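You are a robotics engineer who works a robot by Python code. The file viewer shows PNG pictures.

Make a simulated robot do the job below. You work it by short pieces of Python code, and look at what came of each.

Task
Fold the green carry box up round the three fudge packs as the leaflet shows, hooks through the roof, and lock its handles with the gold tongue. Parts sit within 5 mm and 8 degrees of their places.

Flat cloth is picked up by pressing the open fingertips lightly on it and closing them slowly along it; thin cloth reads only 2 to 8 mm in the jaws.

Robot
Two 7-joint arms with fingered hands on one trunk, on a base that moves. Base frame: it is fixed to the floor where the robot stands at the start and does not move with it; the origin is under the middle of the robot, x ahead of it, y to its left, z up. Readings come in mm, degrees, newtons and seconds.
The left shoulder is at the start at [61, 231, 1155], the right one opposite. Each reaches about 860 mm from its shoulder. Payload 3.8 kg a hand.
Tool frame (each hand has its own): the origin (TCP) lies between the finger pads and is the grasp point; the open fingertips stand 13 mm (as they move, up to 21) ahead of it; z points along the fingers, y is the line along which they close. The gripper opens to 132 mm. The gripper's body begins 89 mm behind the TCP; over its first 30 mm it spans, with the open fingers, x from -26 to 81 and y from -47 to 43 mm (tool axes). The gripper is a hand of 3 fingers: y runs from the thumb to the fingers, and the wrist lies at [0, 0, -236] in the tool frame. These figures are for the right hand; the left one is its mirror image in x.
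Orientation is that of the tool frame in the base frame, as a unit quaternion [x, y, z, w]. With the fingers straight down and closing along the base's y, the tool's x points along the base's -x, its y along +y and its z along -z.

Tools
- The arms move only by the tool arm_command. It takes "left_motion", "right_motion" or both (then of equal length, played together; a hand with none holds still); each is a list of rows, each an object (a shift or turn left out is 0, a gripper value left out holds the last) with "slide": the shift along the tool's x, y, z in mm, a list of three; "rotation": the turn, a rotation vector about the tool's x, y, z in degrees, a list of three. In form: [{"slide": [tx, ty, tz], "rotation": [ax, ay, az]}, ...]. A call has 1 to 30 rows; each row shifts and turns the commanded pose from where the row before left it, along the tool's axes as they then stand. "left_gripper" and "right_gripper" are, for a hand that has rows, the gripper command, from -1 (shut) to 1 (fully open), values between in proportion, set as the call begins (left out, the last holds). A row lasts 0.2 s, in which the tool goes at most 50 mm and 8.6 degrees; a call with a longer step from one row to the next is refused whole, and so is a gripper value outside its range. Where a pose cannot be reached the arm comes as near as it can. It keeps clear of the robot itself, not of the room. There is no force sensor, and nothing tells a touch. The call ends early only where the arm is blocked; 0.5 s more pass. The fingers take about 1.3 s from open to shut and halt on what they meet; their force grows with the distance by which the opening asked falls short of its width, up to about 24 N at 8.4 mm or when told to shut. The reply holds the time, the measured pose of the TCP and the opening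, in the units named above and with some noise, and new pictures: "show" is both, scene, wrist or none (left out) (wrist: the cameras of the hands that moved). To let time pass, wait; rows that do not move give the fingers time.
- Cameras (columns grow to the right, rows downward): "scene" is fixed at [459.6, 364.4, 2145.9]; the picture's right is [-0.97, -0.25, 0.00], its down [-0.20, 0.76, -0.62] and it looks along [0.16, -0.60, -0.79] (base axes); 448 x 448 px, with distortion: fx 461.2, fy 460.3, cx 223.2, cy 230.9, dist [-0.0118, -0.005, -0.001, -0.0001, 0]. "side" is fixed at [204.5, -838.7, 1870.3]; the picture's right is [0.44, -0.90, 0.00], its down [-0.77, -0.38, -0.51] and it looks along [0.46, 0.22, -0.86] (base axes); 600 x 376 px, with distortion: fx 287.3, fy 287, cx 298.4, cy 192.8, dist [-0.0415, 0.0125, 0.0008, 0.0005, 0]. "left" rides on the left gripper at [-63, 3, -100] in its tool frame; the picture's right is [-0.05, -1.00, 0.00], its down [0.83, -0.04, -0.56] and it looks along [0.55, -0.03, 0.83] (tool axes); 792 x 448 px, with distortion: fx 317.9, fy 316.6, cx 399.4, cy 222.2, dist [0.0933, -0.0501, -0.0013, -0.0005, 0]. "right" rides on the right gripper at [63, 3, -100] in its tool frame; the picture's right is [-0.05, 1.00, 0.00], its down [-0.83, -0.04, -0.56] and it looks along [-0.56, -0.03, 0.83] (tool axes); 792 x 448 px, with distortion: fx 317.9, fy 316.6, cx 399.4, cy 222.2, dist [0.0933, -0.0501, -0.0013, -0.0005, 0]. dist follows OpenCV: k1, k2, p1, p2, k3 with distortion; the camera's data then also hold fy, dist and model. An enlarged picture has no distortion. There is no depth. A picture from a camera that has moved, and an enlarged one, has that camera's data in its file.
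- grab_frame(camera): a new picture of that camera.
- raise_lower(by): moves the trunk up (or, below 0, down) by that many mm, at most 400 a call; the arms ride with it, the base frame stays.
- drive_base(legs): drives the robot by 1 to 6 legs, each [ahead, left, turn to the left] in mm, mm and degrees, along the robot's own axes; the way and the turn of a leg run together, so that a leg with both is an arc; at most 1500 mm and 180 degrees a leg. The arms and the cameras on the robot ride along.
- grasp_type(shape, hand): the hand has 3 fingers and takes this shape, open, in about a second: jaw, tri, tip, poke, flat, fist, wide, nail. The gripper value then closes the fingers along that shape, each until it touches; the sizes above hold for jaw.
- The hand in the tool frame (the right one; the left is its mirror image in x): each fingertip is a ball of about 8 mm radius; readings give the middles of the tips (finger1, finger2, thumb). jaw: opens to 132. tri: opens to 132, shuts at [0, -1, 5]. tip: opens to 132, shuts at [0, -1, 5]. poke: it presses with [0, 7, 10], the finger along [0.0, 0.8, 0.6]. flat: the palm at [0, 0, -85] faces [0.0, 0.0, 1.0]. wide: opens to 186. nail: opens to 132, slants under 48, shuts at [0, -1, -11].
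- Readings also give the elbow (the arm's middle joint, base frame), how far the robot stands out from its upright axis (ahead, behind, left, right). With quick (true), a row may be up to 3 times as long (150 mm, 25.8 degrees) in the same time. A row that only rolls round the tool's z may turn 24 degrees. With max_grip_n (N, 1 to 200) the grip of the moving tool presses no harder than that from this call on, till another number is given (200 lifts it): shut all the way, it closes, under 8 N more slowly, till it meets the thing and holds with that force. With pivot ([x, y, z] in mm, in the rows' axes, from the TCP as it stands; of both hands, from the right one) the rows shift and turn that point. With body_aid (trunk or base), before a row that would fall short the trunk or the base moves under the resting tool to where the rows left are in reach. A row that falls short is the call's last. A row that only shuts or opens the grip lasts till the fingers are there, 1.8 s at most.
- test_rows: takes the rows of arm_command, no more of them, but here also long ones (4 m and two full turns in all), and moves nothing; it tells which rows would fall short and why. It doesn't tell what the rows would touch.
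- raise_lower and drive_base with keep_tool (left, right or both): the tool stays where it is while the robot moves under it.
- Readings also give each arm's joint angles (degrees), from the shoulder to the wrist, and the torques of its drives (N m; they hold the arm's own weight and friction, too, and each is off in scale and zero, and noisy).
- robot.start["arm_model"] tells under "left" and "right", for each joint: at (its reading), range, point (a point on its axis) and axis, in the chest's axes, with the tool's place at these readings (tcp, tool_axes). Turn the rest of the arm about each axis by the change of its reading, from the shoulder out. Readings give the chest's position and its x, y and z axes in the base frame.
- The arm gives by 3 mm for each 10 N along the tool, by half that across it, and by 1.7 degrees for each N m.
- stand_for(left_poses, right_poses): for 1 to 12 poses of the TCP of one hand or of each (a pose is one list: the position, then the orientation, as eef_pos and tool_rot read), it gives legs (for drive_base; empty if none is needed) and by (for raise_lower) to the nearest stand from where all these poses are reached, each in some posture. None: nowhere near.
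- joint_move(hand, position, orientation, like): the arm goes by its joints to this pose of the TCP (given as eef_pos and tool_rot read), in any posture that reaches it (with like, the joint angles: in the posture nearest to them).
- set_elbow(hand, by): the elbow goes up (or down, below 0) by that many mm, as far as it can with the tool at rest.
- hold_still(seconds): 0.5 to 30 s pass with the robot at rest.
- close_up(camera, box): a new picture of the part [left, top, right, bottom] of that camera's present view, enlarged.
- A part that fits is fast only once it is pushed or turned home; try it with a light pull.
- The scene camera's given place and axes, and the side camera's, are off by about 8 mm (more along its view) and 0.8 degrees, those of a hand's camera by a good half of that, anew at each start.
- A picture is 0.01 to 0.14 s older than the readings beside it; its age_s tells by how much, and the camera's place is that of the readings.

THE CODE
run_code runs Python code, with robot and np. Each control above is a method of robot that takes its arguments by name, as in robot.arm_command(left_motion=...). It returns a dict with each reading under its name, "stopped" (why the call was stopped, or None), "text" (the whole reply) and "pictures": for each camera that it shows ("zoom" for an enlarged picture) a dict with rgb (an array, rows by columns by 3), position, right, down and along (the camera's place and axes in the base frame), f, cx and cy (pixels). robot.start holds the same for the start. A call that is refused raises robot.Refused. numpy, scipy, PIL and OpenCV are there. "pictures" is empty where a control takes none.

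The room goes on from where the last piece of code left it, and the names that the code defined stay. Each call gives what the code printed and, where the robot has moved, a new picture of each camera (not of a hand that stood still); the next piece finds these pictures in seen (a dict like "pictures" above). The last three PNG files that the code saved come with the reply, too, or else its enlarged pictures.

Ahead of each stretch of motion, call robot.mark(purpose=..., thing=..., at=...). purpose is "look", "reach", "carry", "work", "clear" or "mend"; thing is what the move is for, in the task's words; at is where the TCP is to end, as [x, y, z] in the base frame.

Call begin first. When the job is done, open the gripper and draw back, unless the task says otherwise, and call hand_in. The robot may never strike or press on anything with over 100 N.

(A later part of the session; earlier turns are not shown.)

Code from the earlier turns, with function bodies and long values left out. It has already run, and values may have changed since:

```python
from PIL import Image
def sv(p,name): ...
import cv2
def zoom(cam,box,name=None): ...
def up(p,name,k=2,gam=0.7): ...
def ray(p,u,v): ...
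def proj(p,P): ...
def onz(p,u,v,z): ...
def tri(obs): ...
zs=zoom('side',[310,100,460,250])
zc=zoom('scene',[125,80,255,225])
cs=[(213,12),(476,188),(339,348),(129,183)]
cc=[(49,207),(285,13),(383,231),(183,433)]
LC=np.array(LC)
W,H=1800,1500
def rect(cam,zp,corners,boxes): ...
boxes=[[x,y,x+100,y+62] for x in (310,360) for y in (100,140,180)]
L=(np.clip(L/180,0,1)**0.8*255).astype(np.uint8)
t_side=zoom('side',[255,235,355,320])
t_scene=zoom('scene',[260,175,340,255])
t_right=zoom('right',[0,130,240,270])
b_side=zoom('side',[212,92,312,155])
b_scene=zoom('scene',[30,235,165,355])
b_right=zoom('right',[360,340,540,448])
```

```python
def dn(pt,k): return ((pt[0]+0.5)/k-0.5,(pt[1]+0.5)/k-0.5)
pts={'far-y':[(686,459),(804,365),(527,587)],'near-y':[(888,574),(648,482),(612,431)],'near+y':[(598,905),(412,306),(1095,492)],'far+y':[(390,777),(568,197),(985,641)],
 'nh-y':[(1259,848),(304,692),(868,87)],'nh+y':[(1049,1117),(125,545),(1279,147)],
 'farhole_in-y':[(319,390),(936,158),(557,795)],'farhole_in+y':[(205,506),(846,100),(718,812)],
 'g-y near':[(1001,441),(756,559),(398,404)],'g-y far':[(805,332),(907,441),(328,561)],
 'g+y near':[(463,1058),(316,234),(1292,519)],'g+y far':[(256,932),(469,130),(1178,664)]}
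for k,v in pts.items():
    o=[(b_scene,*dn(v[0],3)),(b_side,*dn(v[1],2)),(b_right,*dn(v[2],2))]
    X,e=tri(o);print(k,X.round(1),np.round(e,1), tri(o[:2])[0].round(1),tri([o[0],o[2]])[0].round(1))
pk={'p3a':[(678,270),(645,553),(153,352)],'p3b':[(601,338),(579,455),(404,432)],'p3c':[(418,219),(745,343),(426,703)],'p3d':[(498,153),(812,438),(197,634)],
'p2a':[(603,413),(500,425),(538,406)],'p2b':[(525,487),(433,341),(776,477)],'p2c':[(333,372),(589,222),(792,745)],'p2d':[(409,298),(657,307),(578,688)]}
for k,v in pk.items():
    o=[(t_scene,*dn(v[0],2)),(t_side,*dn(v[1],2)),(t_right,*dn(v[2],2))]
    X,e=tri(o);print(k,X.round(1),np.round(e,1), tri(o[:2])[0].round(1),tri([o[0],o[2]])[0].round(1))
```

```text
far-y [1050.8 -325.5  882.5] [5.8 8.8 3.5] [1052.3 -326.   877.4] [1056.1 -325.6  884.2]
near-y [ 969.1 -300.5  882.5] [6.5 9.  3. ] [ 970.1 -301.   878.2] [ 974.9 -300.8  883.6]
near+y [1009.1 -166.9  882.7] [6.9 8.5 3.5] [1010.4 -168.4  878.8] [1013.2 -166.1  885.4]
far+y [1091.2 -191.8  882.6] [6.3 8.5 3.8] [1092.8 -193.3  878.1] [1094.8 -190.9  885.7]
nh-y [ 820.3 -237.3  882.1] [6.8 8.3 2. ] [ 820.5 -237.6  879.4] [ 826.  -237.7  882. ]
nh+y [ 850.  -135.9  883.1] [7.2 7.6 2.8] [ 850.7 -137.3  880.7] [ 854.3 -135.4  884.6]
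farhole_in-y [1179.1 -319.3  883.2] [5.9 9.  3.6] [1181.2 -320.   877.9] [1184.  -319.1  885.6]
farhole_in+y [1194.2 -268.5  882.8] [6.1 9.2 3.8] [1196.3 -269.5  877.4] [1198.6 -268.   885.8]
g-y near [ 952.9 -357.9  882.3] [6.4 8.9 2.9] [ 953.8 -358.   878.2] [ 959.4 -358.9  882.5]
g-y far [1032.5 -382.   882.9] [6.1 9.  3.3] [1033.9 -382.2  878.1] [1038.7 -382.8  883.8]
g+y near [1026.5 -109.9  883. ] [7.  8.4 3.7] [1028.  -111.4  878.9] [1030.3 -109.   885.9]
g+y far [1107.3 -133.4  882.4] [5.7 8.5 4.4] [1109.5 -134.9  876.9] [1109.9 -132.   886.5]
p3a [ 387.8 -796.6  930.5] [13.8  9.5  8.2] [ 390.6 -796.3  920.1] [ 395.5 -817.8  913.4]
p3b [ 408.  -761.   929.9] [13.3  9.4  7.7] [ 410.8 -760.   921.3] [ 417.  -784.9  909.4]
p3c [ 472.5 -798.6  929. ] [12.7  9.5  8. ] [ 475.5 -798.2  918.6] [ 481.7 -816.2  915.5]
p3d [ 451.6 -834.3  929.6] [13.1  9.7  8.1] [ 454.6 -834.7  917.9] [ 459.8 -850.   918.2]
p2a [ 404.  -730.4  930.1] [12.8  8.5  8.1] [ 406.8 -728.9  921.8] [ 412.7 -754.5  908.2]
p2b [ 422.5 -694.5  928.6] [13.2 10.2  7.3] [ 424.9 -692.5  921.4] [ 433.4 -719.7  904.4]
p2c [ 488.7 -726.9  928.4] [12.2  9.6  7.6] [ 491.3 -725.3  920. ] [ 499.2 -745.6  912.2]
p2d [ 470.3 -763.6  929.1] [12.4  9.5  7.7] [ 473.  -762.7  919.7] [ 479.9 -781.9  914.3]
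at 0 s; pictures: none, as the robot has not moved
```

```python
def ortho(p,org,ex,ey,xr,yr,s):
    xs=np.arange(xr[0],xr[1],1/s);ys=np.arange(yr[1],yr[0],-1/s)
    X,Y=np.meshgrid(xs,ys)
    P=np.asarray(org)+X[...,None]*np.asarray(ex)+Y[...,None]*np.asarray(ey)
    uv=proj(p,P).astype(np.float32)
    return cv2.remap(np.asarray(p['rgb']).astype(np.uint8),uv[...,0],uv[...,1],cv2.INTER_CUBIC)
def grid(im,xr,yr,s,step=10,big=50,col=(255,255,0)):
    im=im.copy();ov=im.copy()
    for x in range(int(np.ceil(xr[0]/step))*step,int(xr[1]),step):
        u=int(round((x-xr[0])*s));cv2.line(ov,(u,0),(u,im.shape[0]),col if x%big else (255,0,0),1)
        if x%big==0: cv2.putText(im,str(x),(u+2,14),0,0.5,(255,255,255),1);cv2.putText(ov,str(x),(u+2,14),0,0.5,(255,255,255),1)
    for y in range(int(np.ceil(yr[0]/step))*step,int(yr[1]),step):
        v=int(round((yr[1]-y)*s));cv2.line(ov,(0,v),(im.shape[1],v),col if y%big else (255,0,0),1)
        if y%big==0: cv2.putText(im,str(y),(2,v-2),0,0.5,(255,255,255),1);cv2.putText(ov,str(y),(2,v-2),0,0.5,(255,255,255),1)
    return cv2.addWeighted(im,0.75,ov,0.25,0)
def gam(a,g=0.7): return ((a/255.)**g*255).astype(np.uint8)
Z=882
c=np.array([onz(b_scene,*dn(pts[k][0],3),Z) for k in ['far-y','near-y','near+y','far+y']])
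C0=c.mean(0);ex=(c[0]+c[3]-c[1]-c[2]);ex/=np.linalg.norm(ex);ey=np.cross([0,0,1],ex)
print(C0,ex,np.degrees(np.arctan2(ex[1],ex[0])))
im=ortho(b_scene,C0,ex,ey,(-215,215),(-185,185),4)
Image.fromarray(grid(gam(im),(-215,215),(-185,185),4)).save('a.png')
fs=zoom('scene',[0,0,448,448]);fd=zoom('side',[0,0,600,376])
im=ortho(fs,[0,0,Z],[1,0,0],[0,1,0],(0,1500),(-1100,600),0.6)
Image.fromarray(grid(gam(im),(0,1500),(-1100,600),0.6,100,200)).save('b.png')
im=ortho(fd,[0,0,Z],[1,0,0],[0,1,0],(0,1700),(-1100,1000),0.6)
Image.fromarray(grid(gam(im),(0,1700),(-1100,1000),0.6,100,200)).save('c.png')
```

```text
[1037.16067136 -249.03395858  882.        ] [ 9.57539050e-01 -2.88303603e-01  1.33700658e-15] -16.75642242412964
at 0 s; pictures: a.png, b.png, c.png
```

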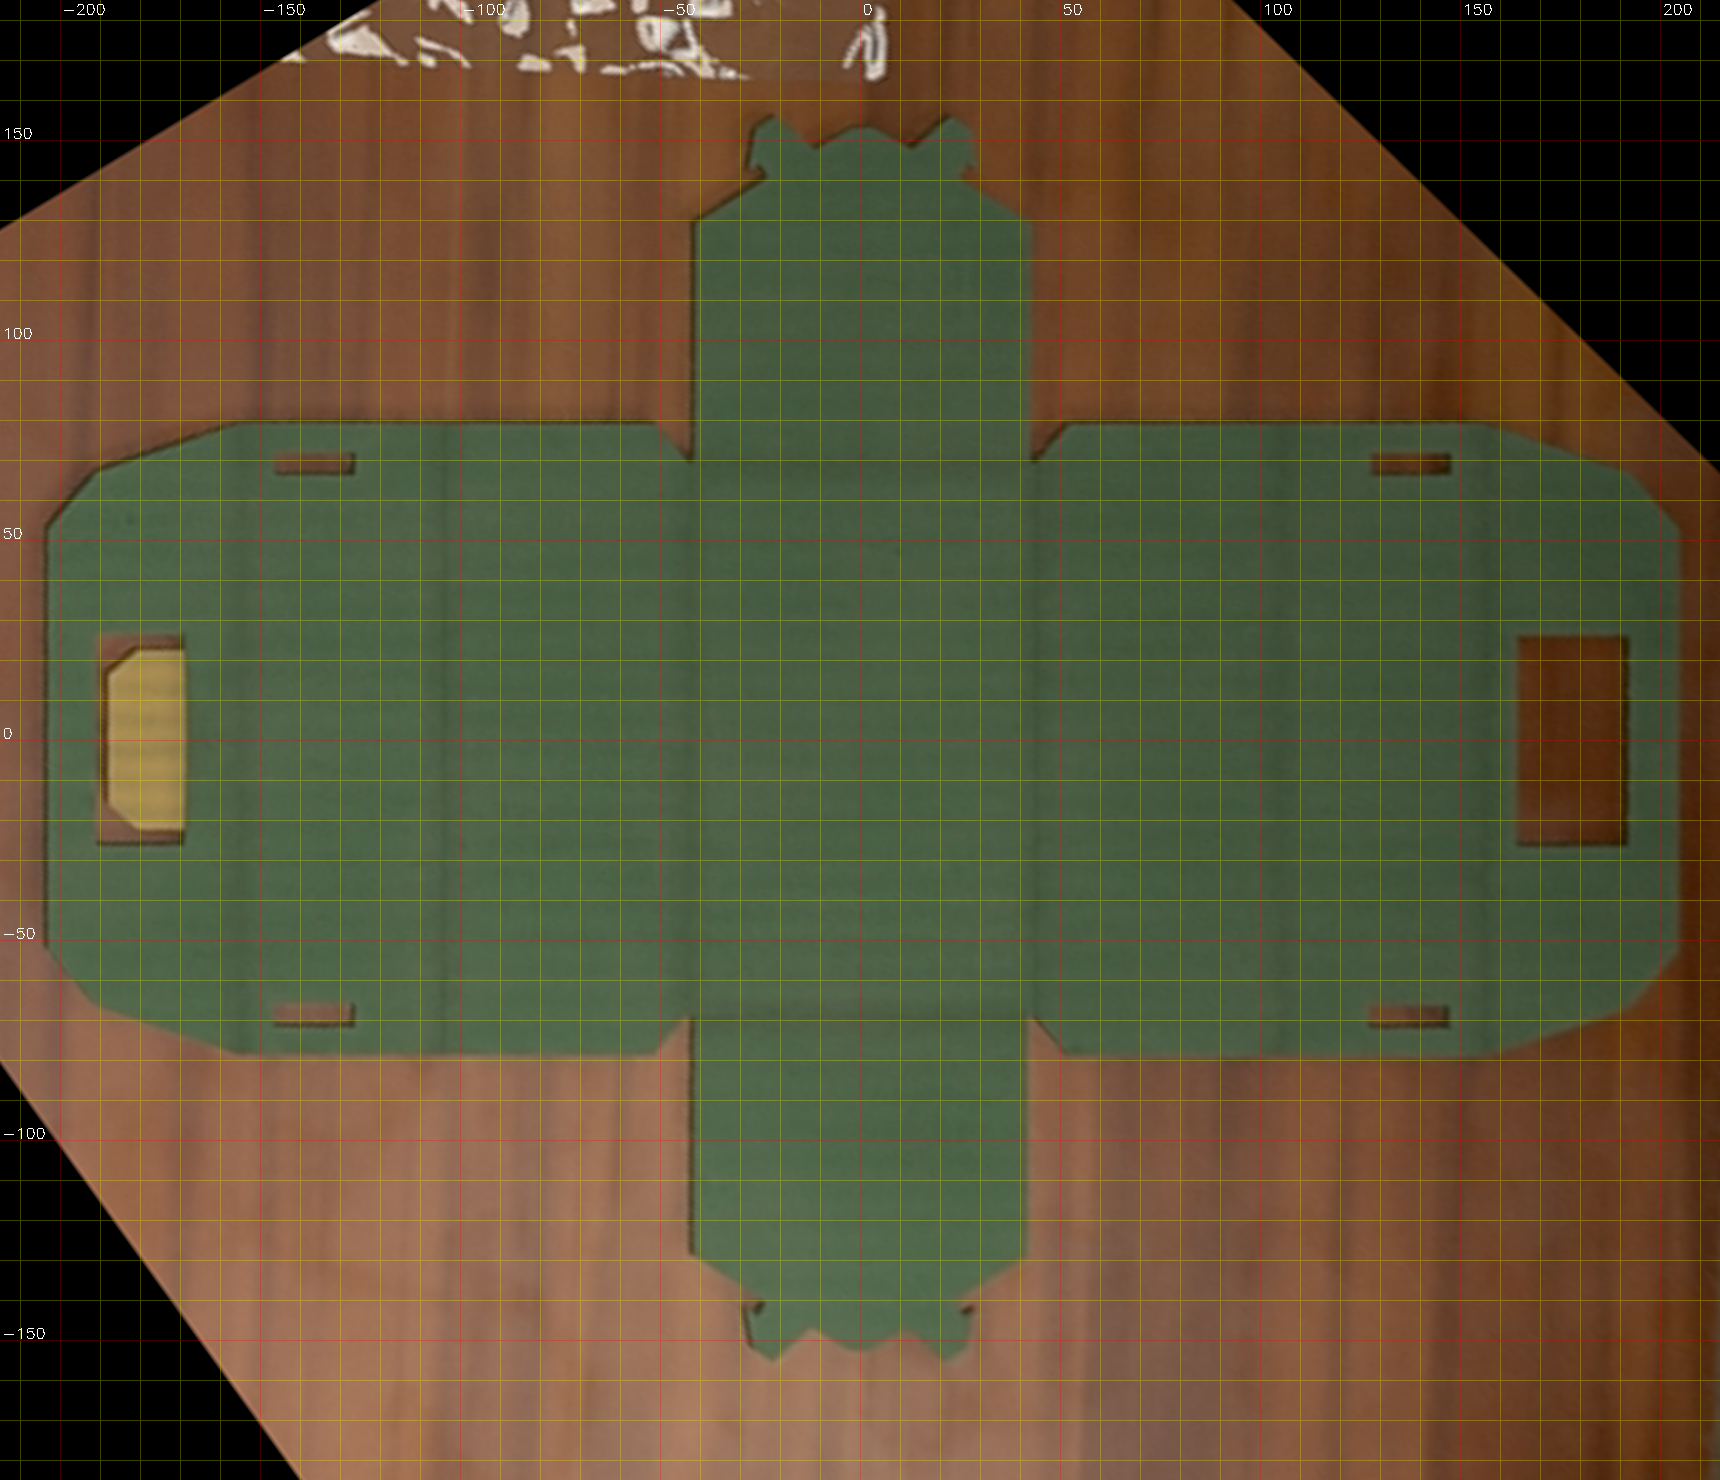

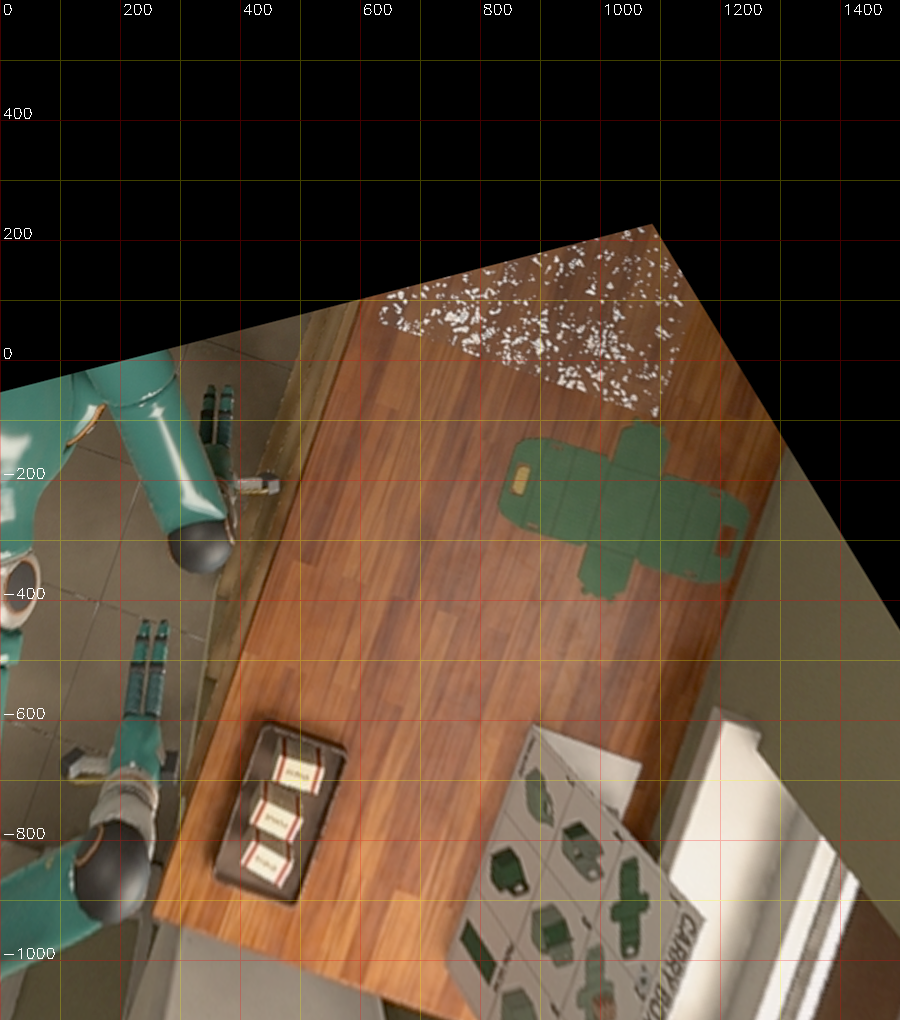

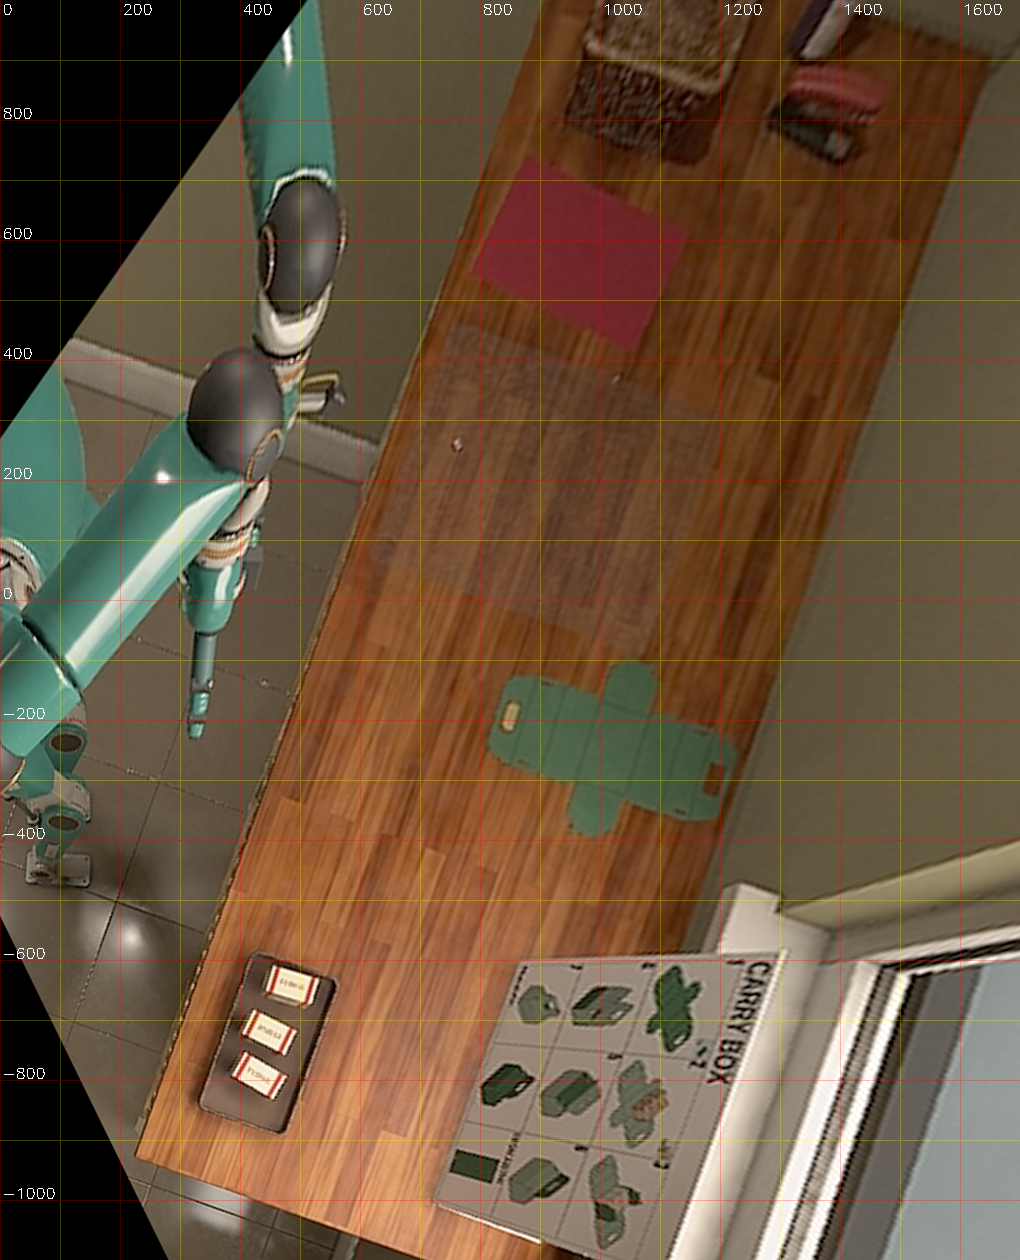

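```python
up(zoom('side',[95,180,185,255]),'a.png',2,0.6)
up(zoom('scene',[320,205,410,310]),'b.png',3,0.6)
up(zoom('right',[660,190,792,300]),'c.png',2,0.6)
print(robot.start['text'])
print([m for m in dir(robot) if not m.startswith('_')])
```

```text
time_s: 0.0
left_eef_pos: [368.1, -60.7, 1098.8]
left_tool_rot: [0.001, 1.0, 0.0, 0.0]
left_gripper_width: 131.9
left_shape: jaw
left_fingertips: [[-11.6, 74.3, 5.1], [11.7, 74.5, 4.9], [-0.3, -75.1, 3.7]]
left_joint angles: [161.0, 35.4, -107.6, 95.9, -37.2, 72.6, -16.0]
left_joint torques: [10.85, 7.68, 3.63, -4.65, -0.04, -0.11, -0.04]
left_elbow: [269.5, 212.4, 1402.1]
right_eef_pos: [289.9, -328.4, 1192.6]
right_tool_rot: [0.0, 1.0, 0.001, 0.0]
right_gripper_width: 132.0
right_shape: jaw
right_fingertips: [[11.4, 74.3, 5.0], [-11.9, 73.1, 4.6], [0.9, -74.8, 3.3]]
right_joint angles: [41.2, 126.5, 17.9, 111.8, -40.6, 107.6, 131.4]
right_joint torques: [4.4, 8.18, 3.84, -3.69, 0.0, -0.01, 0.0]
right_elbow: [70.4, -497.8, 1319.5]
trunk travel left (down, up): [-425.0, 57.0]
robot x, y, heading: [1.5, 0.7, 0.2]
stands out: [454.0, 280.0, 296.0, 578.0]
chest position: [22.8, -0.1, 1128.0]
chest axes: [[0.9395, 0.0, -0.3425], [0.0, 1.0, 0.0], [0.3425, 0.0, 0.9395]]
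['Refused', 'start']
at 0 s; pictures: a.png, b.png, c.png
```

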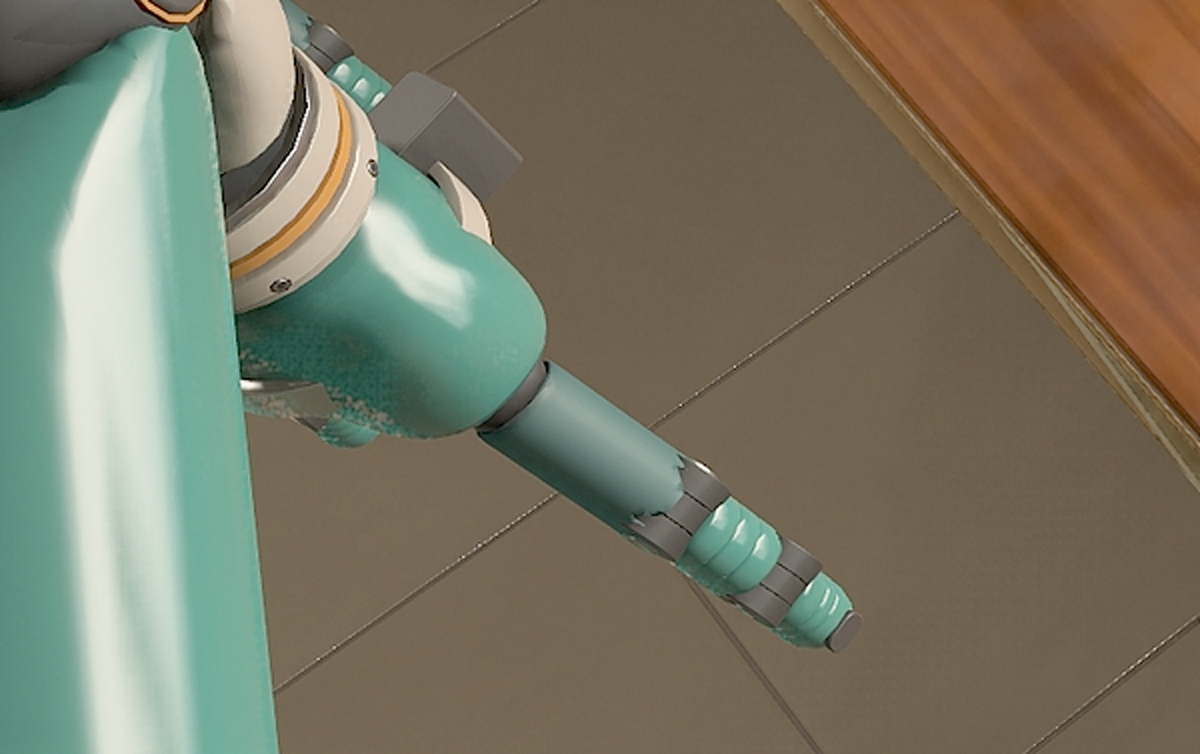

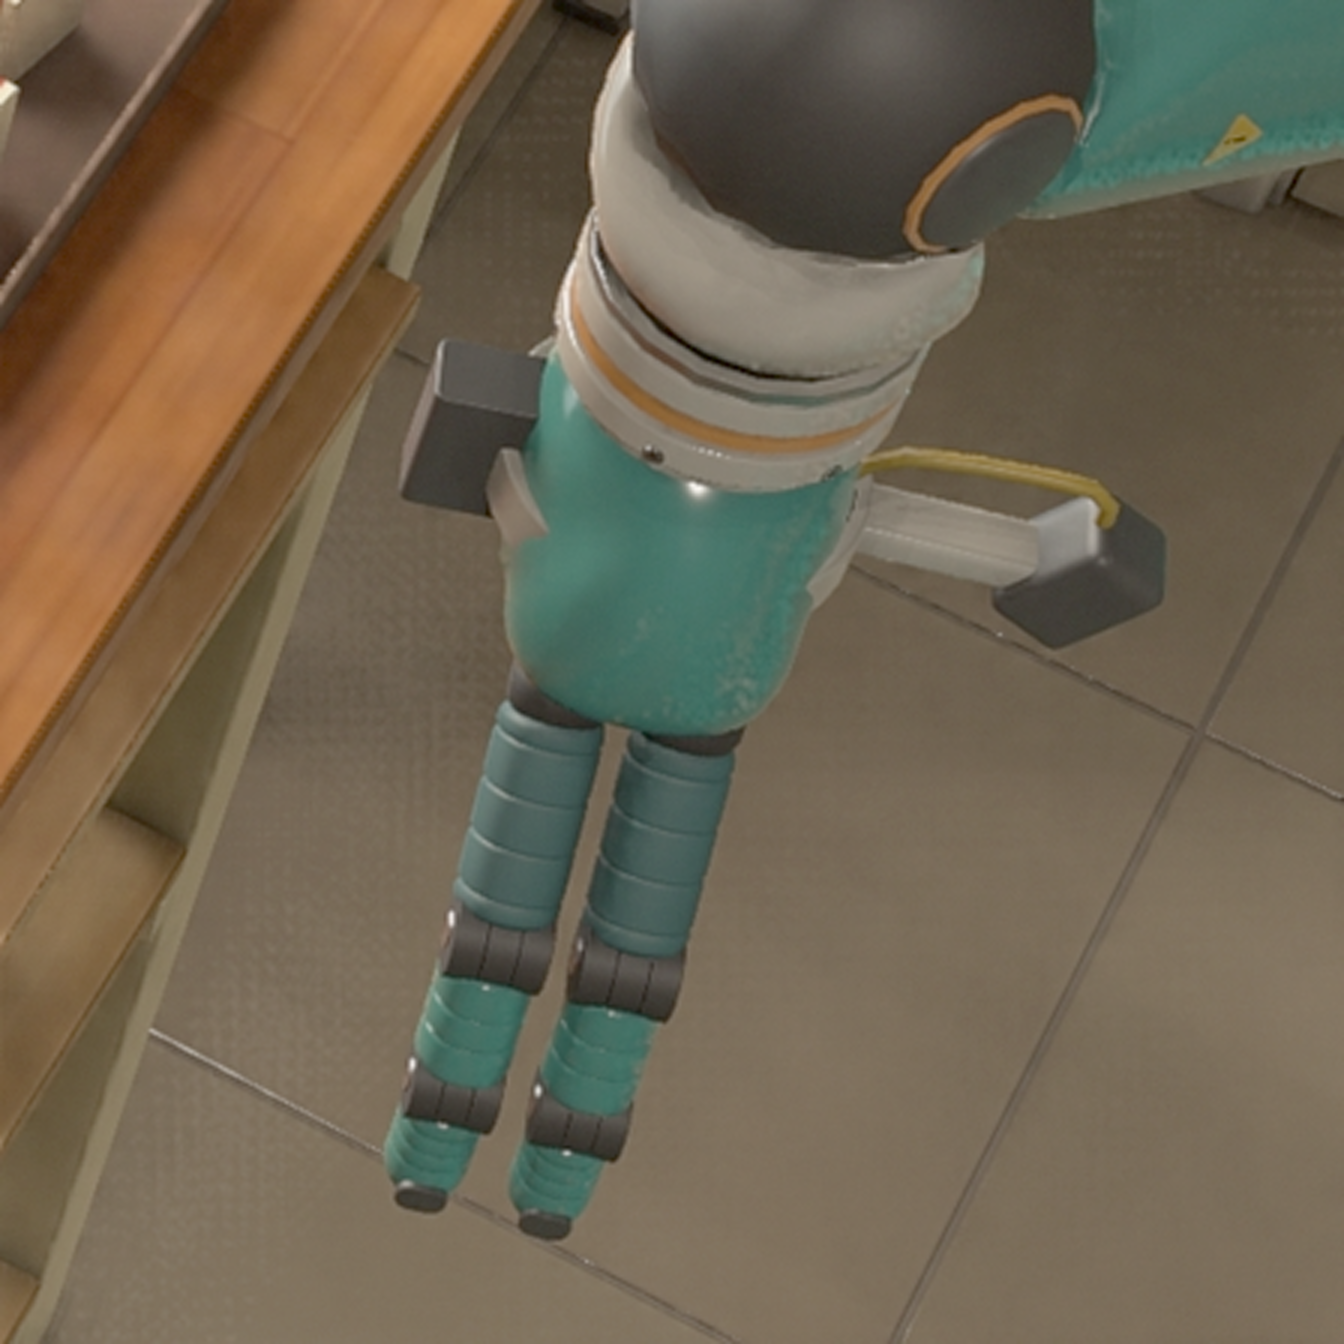

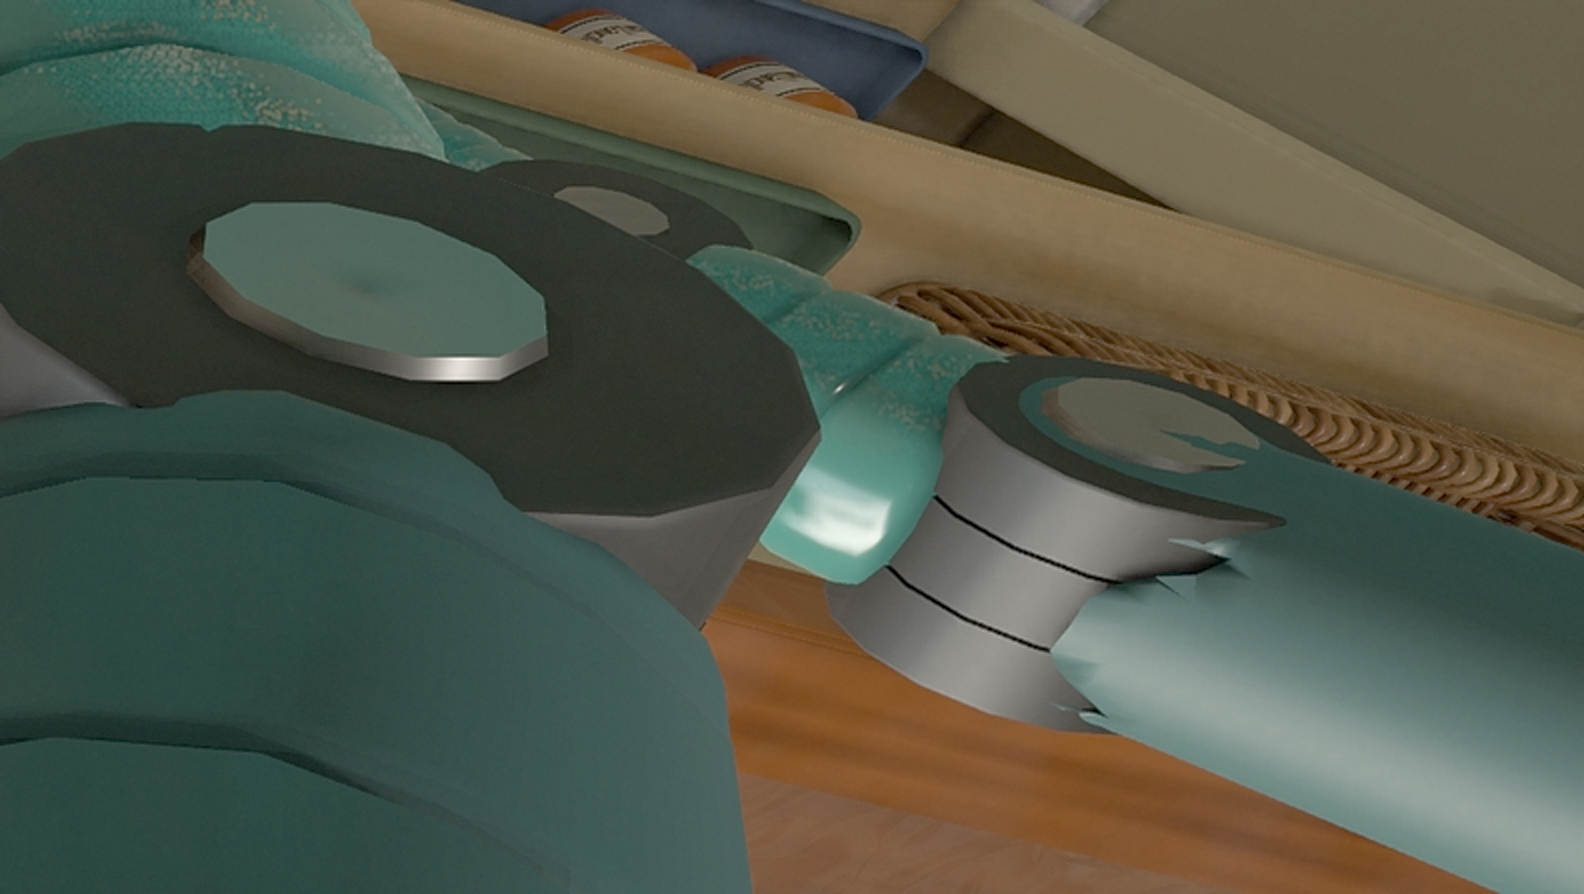

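```python
from scipy.spatial.transform import Rotation as Rot, Slerp
from scipy.optimize import least_squares
AM=robot.start['arm_model']
def fk_chest(side,q,allpts=False):
    m=AM[side];R=np.eye(3);t=np.zeros(3);P=[];A=[]
    for i in range(7):
        a=np.array(m['axis'][i]);a/=np.linalg.norm(a);p=np.array(m['point'][i])
        P.append(R@p+t);A.append(R@a)
        Ri=Rot.from_rotvec(a*np.radians(q[i]-m['at'][i])).as_matrix()
        t=R@(p-Ri@p)+t;R=R@Ri
    tcp=R@np.array(m['tcp'])+t;Rt=R@np.array(m['tool_axes']).T
    return (tcp,Rt,np.array(P),np.array(A)) if allpts else (tcp,Rt)
S=robot.start
def chest(s): return np.array(s['chest position']),np.array(s['chest axes']).T
for side in('left','right'):
    cp,cR=chest(S);p,R,P,A=fk_chest(side,S[side+'_joint angles'],True)
    print(cp+cR@p,(cR@R).round(2),(cp+P@cR.T).round(0))
body_l=zoom('left',[220,60,520,448]);up(body_l,'a.png',2,0.6)
body_s=zoom('side',[0,200,260,376]);up(body_s,'b.png',2,0.6)
up(zoom('scene',[200,200,448,448]),'c.png',3,0.6)
```

```text
[ 366.65483143  -60.66758783 1099.33319005] [[-1.  0.  0.]
 [ 0.  1. -0.]
 [-0. -0. -1.]] [[  42.  174. 1121.]
 [  61.  231. 1154.]
 [ 120.  234. 1231.]
 [ 269.  215. 1402.]
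 [ 313.  125. 1396.]
 [ 367.  -60. 1336.]
 [ 367.  -60. 1281.]]
[ 290.21813308 -329.88469628 1193.1428349 ] [[-1.  0.  0.]
 [ 0.  1. -0.]
 [-0. -0. -1.]] [[  42. -174. 1121.]
 [  56. -242. 1121.]
 [  53. -322. 1175.]
 [  69. -498. 1318.]
 [ 145. -457. 1368.]
 [ 290. -330. 1430.]
 [ 290. -330. 1375.]]
at 0 s; pictures: a.png, b.png, c.png
```

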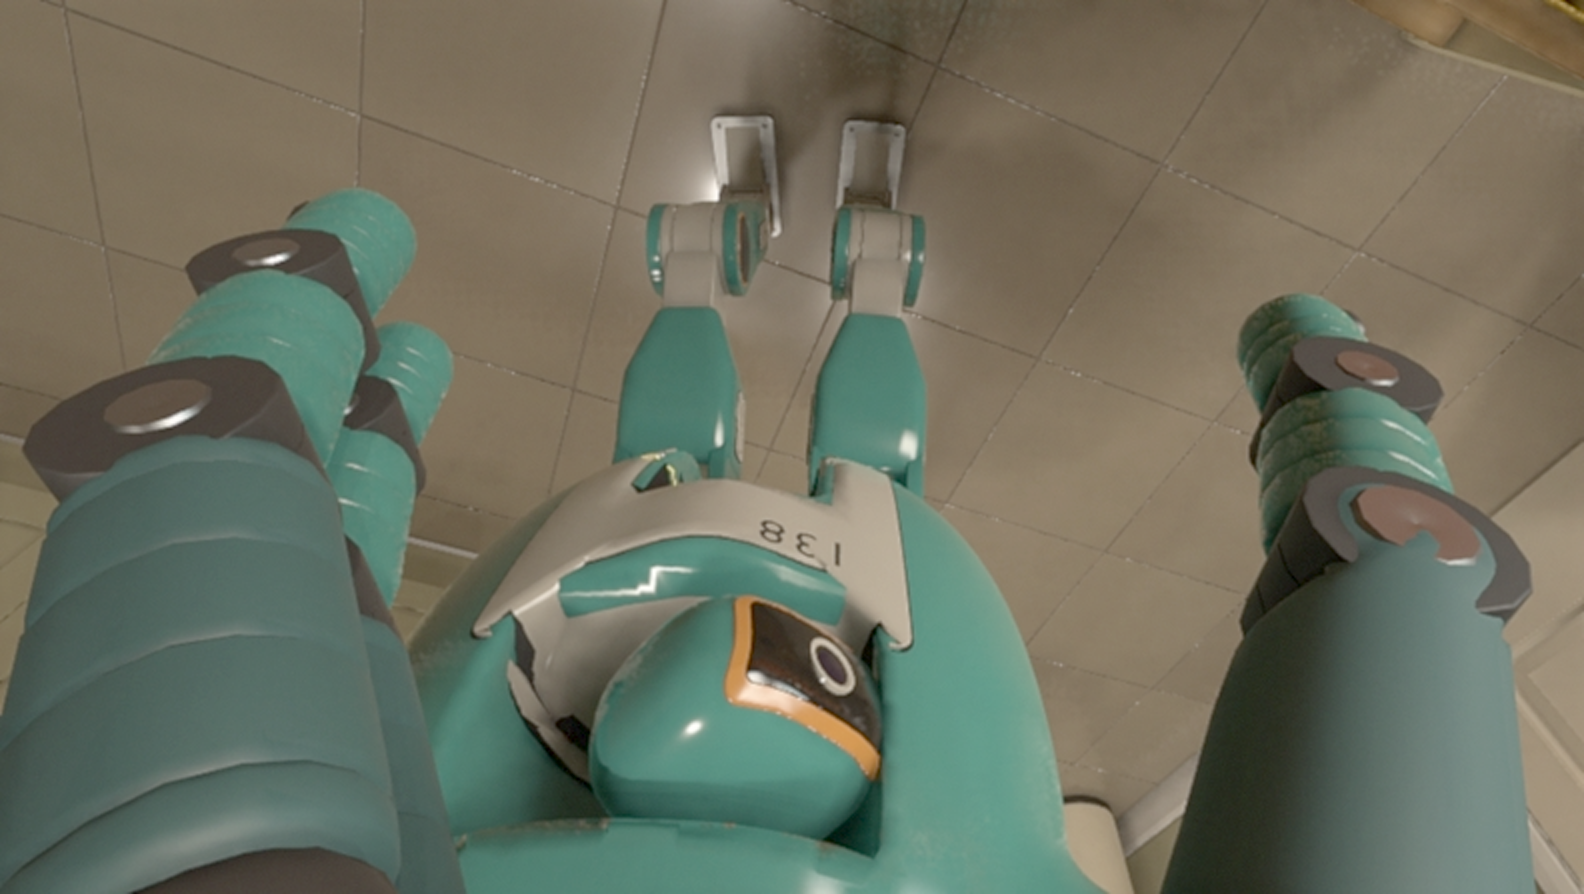

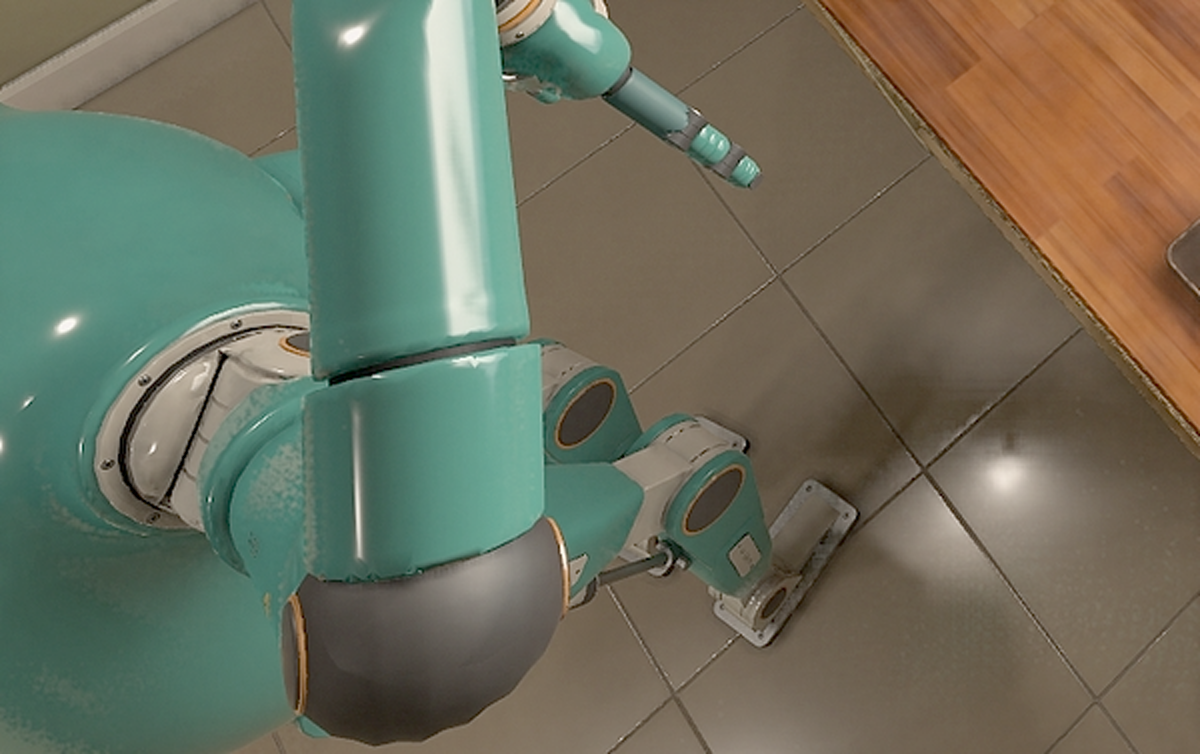

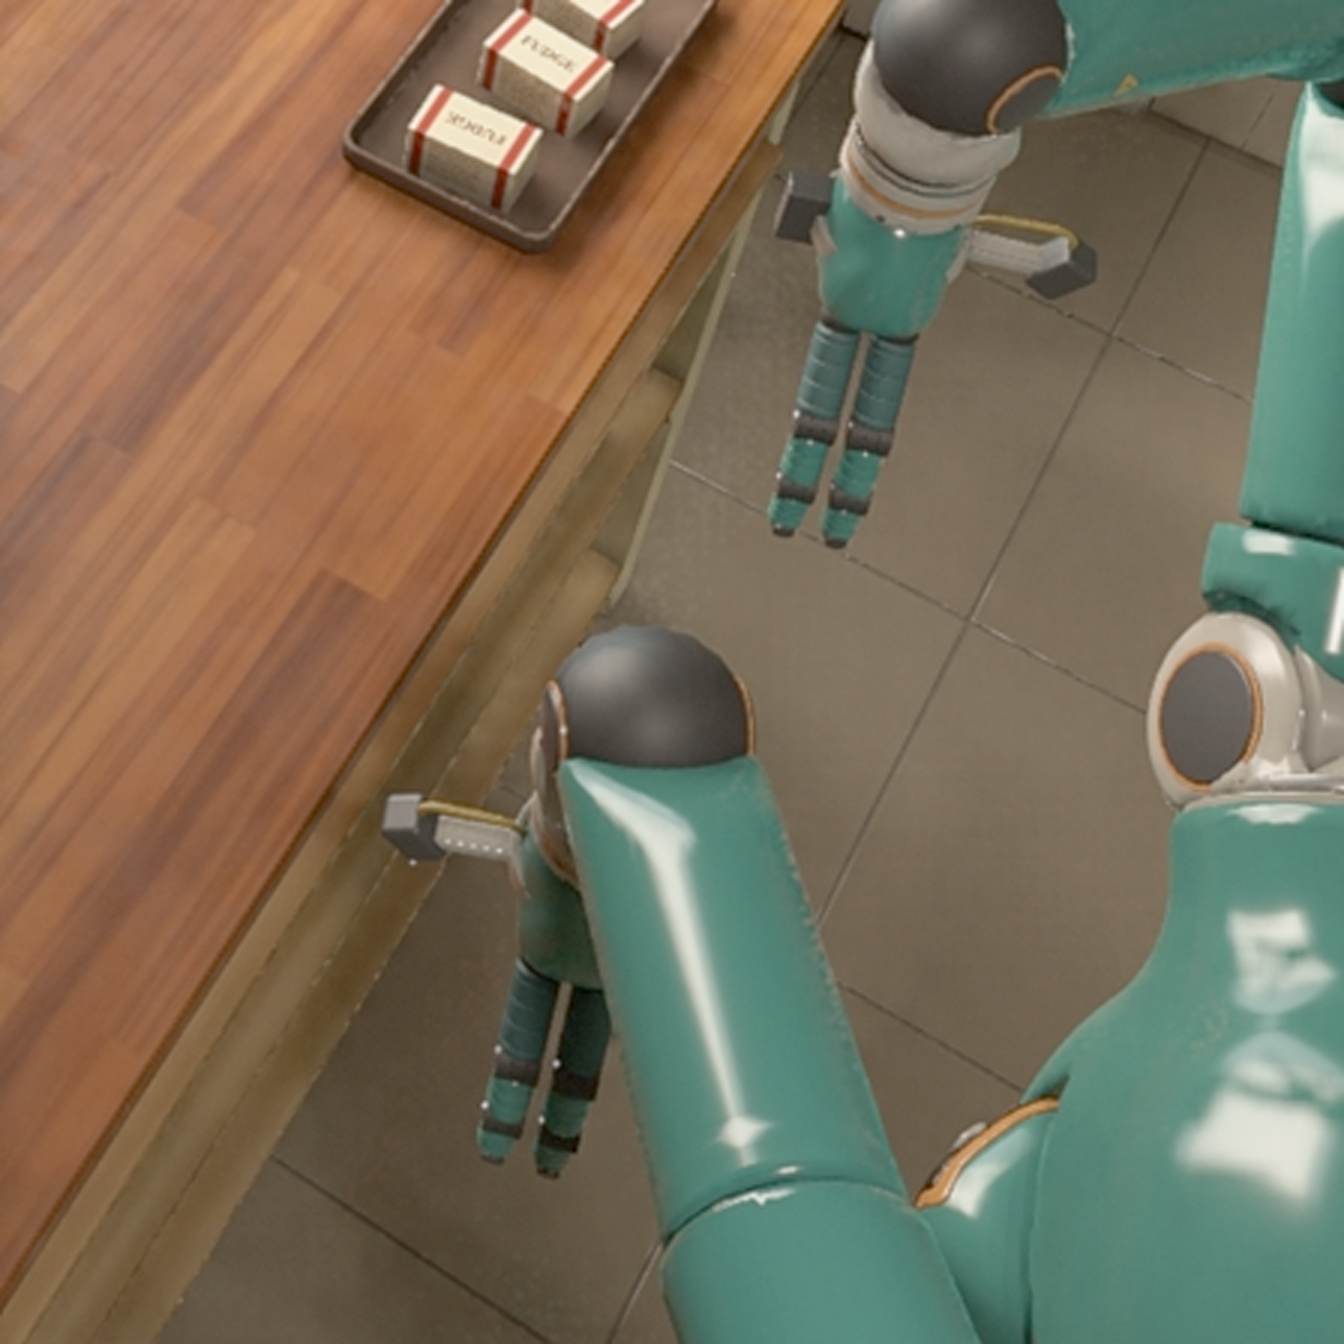

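```python
print('toe',onz(body_s,*dn((835,495),2),10), onz(body_l,*dn((873,122),2),10),onz(body_l,*dn((742,117),2),10))
print('knee',tri([(body_s,*dn((740,452),2)),(body_l,*dn((920,215),2))]))
# table edge from the right camera and the others
pr=robot.start['pictures']['right']
er=zoom('right',[0,20,600,300]); up(er,'a.png',2,0.7)
def Rz(a): return Rot.from_euler('z',a,degrees=True).as_matrix()
def Rax(ax,a):
    ax=np.asarray(ax,float);return Rot.from_rotvec(ax/np.linalg.norm(ax)*np.radians(a)).as_matrix()
def ik(side,p,R,cp,cR,q0=None,n=12,seed=0):
    m=AM[side];rg=np.array(m['range']);rs=np.random.RandomState(seed);out=[]
    pc=cR.T@(np.asarray(p)-cp);Rc=cR.T@R
    for i in range(n):
        qi=np.array(q0) if (q0 is not None and i==0) else rs.uniform(rg[:,0],rg[:,1])
        qi=np.clip(qi,rg[:,0]+1,rg[:,1]-1)
        def f(q):
            t,Rt=fk_chest(side,q)
            return np.r_[t-pc,300*Rot.from_matrix(Rc.T@Rt).as_rotvec(),0.003*(q-qi)]
        s=least_squares(f,qi,bounds=(rg[:,0],rg[:,1]),max_nfev=60)
        if np.linalg.norm(s.fun[:6])<1: out.append(s.x)
    return out
```

```text
toe [  99.83989426 -112.79669463   10.        ] [109.14034466 -98.47825936  10.        ] [106.24340766 104.98910022  10.        ]
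knee (array([ 113.69179508, -142.06357903,  406.26919375]), [3.3669355195370967, 3.366935519537219])
at 0 s; pictures: a.png
```

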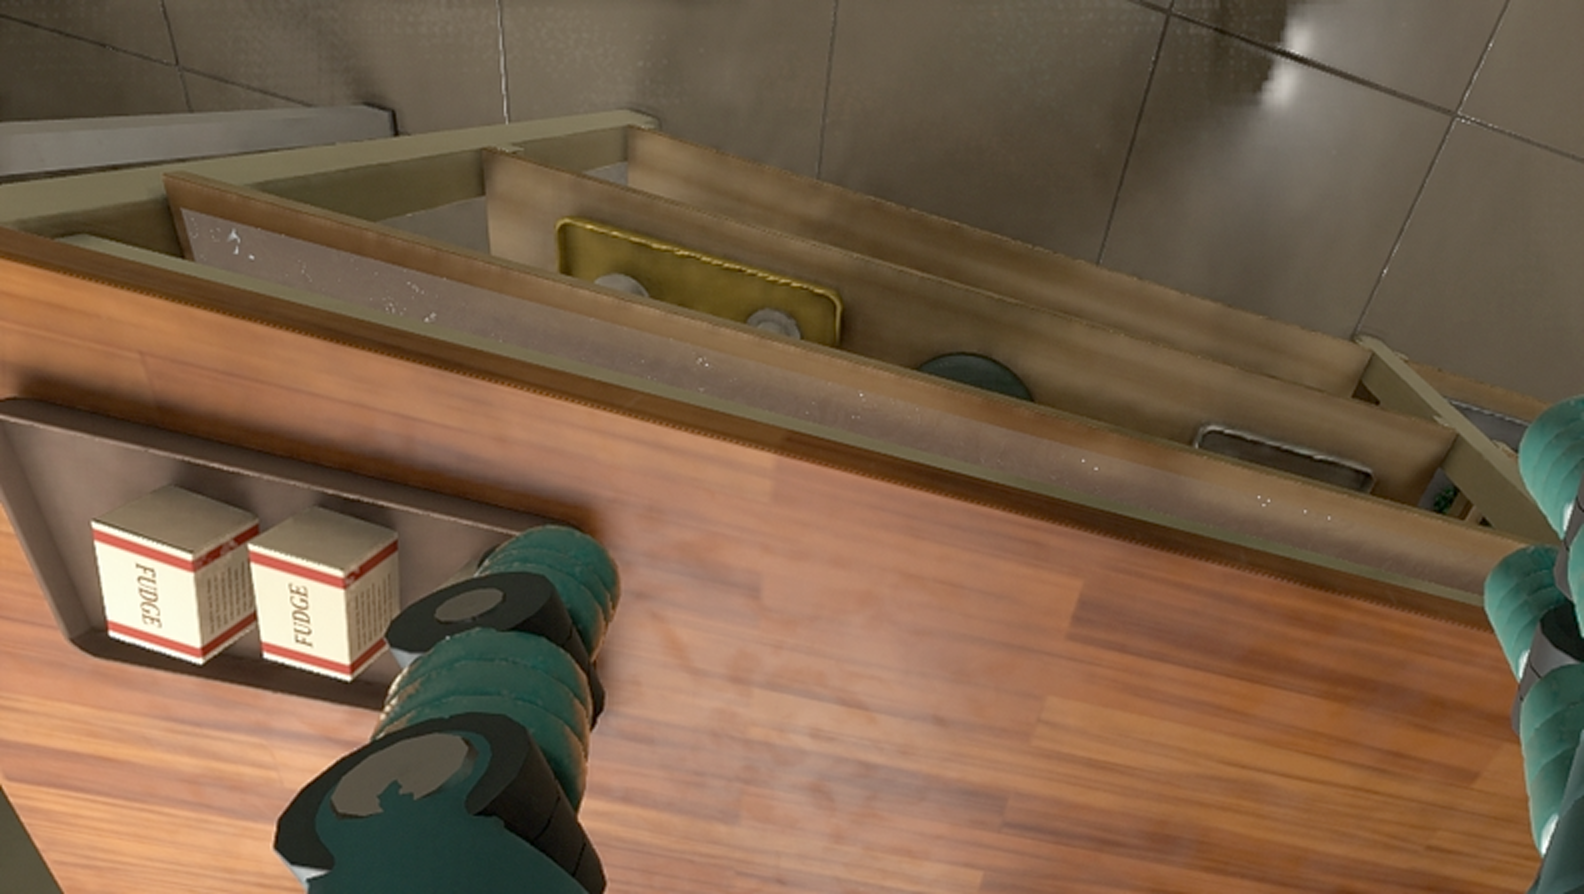

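```python
e1=onz(er,*dn((0,255),2),878);e2=onz(er,*dn((1480,628),2),878);print(e1,e2,np.degrees(np.arctan2(*(e2-e1)[:2])))
R0=np.diag([-1.,1,-1])
cp0,cR0=chest(S)
def margin(side,q):
    rg=np.array(AM[side]['range']);return np.minimum(q-rg[:,0],rg[:,1]-q)
def follow(side,q,poses,cp=cp0,cR=cR0):
    # damped tracking from q with a push away from the limits
    rg=np.array(AM[side]['range']);mid=rg.mean(1);half=(rg[:,1]-rg[:,0])/2;Q=[]
    q=np.array(q,float)
    for p,R in poses:
        pc=cR.T@(np.asarray(p)-cp);Rc=cR.T@R;q0=q.copy()
        def f(x):
            t,Rt=fk_chest(side,x)
            return np.r_[t-pc,300*Rot.from_matrix(Rc.T@Rt).as_rotvec(),0.02*(x-q0),0.6*((x-mid)/half)**5]
        s=least_squares(f,np.clip(q,rg[:,0]+.1,rg[:,1]-.1),bounds=(rg[:,0],rg[:,1]),max_nfev=40);q=s.x
        Q.append((q.copy(),np.linalg.norm(s.fun[:6])))
    return Q
def lerp(p0,Ra,p1,Rb,n):
    sl=Slerp([0,1],Rot.from_matrix([Ra,Rb]))
    return [(np.asarray(p0)+(np.asarray(p1)-np.asarray(p0))*t,sl(t).as_matrix()) for t in np.linspace(0,1,n+1)[1:]]
def chain(side,q,way,cp=cp0,cR=cR0,n=8):
    t,Rt=fk_chest(side,q);p=cp+cR@t;R=cR@Rt
    for name,p1,R1 in way:
        Q=follow(side,q,lerp(p,R,p1,R1,n),cp,cR);q=Q[-1][0];p,R=np.array(p1,float),R1
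        P=fk_chest(side,q,True)[2]
        print(side,name,q.round(0),'err',round(max(e for _,e in Q),1),'marg',margin(side,q).min().round(0),'elbow',(cp+cR@P[3]).round(0))
    return q
qL=S['left_joint angles'];qR=S['right_joint angles']
chain('left',qL,[('grip',(615,138,893),R0),('drag',(430,125,893),Rz(-90)@R0)])
chain('left',qL,[('grip',(615,138,893),Rz(90)@R0),('g2',(615,138,893),Rz(179)@R0),('drag',(430,125,893),Rz(90)@R0)])
chain('right',qR,[('tray',(348,-500,905),Rz(-89)@R0),('box',(430,0,905),R0),('box',(430,0,905),Rz(-90)@R0),('box',(430,0,905),Rz(-179)@R0)])
chain('right',qR,[('tray',(348,-500,905),Rz(89)@R0),('box',(430,0,905),R0),('box',(430,0,905),Rz(90)@R0),('box',(430,0,905),Rz(179)@R0)])
```

```text
[ 274.68023547 -824.08430912  878.        ] [522.52122563 -96.98267234 878.        ] 18.822269643082567
left grip [ 120.   43. -108.   65.  -63.   71.  -50.] err 0.0 marg 39.0 elbow [ 378.  300. 1211.]
left drag [ 120.   61. -100.  116.  -80.   69. -103.] err 0.0 marg 28.0 elbow [ 337.  390. 1233.]
left grip [ 124.   41. -118.   65.  -55.   67.   37.] err 0.0 marg 29.0 elbow [ 376.  287. 1229.]
left g2 [ 124.   41. -117.   65.  -55.   67.  126.] err 0.0 marg 30.0 elbow [ 376.  288. 1228.]
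left drag [ 124.   60. -105.  116.  -78.   65.   76.] err 0.0 marg 28.0 elbow [ 336.  383. 1248.]
right tray [  6. 141. -27. 111. -40.  42. 172.] err 0.0 marg 0.0 elbow [ 136. -455. 1347.]
right box [-64. 147.  90. 121. -81.  62. 167.] err 130.3 marg 0.0 elbow [ 278. -428. 1221.]
right box [-28. 147.  29. 125.  -7.  15. 172.] err 232.9 marg 0.0 elbow [ 234. -417. 1311.]
right box [-64. 147.  90. 121.  99. -62. 166.] err 130.4 marg 0.0 elbow [ 278. -428. 1221.]
right tray [-11.  92.  31. 110. -87.  90.  19.] err 0.0 marg 25.0 elbow [  56. -566. 1138.]
right box [-64. 147.  90. 121. -81.  62. 167.] err 130.3 marg 0.0 elbow [ 278. -428. 1221.]
right box [-64. 147.  90. 121. -81.  62.  77.] err 130.3 marg 0.0 elbow [ 278. -428. 1221.]
right box [-64. 147.  90. 121. -81.  62. -12.] err 130.4 marg 0.0 elbow [ 278. -428. 1221.]
at 0 s; pictures: none, as the robot has not moved
```

```python
LOG=[]
TX=np.array([np.cos(np.radians(-19)),np.sin(np.radians(-19)),0]);TY=np.cross([0,0,1],TX);UZ=np.array([0,0,1.])
OT=np.array([480,-245,0.])
def Tw(tx,ty,z): return OT+tx*TX+ty*TY+z*UZ
def wT(p): p=np.asarray(p)-OT; return np.array([p@TX,p@TY,p[2]])
RT=Rz(-19)
ST={'s':S}
def keep(r):
    if 'left_eef_pos' in r: ST['s']=r; LOG.append({k:v for k,v in r.items() if k not in('pictures','text')})
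    return r
def pose(side,s=None):
    s=s or ST['s'];return np.array(s[side+'_eef_pos'],float),Rot.from_quat(s[side+'_tool_rot']).as_matrix()
gp=C0-130*ex
robot.mark(purpose='reach',thing='green carry box',at=[float(gp[0]),float(gp[1]),895.])
r=keep(robot.drive_base(legs=[[308,-88,-19.2]]))
print(r['text'])
```

```text
time_s: 6.4
left_eef_pos: [569.7, -254.7, 1099.4]
left_tool_rot: [0.129, 0.992, 0.0, 0.0]
left_gripper_width: 131.9
left_shape: jaw
left_fingertips: [[-11.6, 74.3, 5.1], [11.7, 74.5, 4.9], [-0.3, -75.1, 3.7]]
left_joint angles: [161.0, 35.4, -107.6, 95.9, -37.2, 72.6, -16.0]
left_joint torques: [10.66, 7.91, 3.14, -4.8, 0.08, -0.07, -0.01]
left_elbow: [547.9, 37.2, 1398.6]
right_eef_pos: [426.9, -493.3, 1193.2]
right_tool_rot: [0.131, 0.991, -0.001, 0.0]
right_gripper_width: 132.0
right_shape: jaw
right_fingertips: [[11.4, 74.3, 5.0], [-11.9, 73.1, 4.6], [0.9, -74.8, 3.3]]
right_joint angles: [41.2, 126.5, 17.9, 111.8, -40.6, 107.6, 131.4]
right_joint torques: [4.38, 8.12, 3.76, -3.63, -0.02, -0.04, 0.0]
right_elbow: [168.8, -600.5, 1315.5]
trunk travel left (down, up): [-425.0, 57.0]
robot x, y, heading: [231.1, -102.2, -14.9]
stands out: [454.0, 280.0, 296.0, 578.0]
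chest position: [254.0, -107.4, 1128.6]
chest axes: [[0.9076, -0.2426, -0.3425], [0.2582, 0.9661, 0.0], [0.3309, -0.0885, 0.9395]]
stopped in leg 1: the robot was blocked (the scanner: something stands in the base's way); the commanded pose is now the measured one
at 6 s; pictures: scene, right, left, side
```

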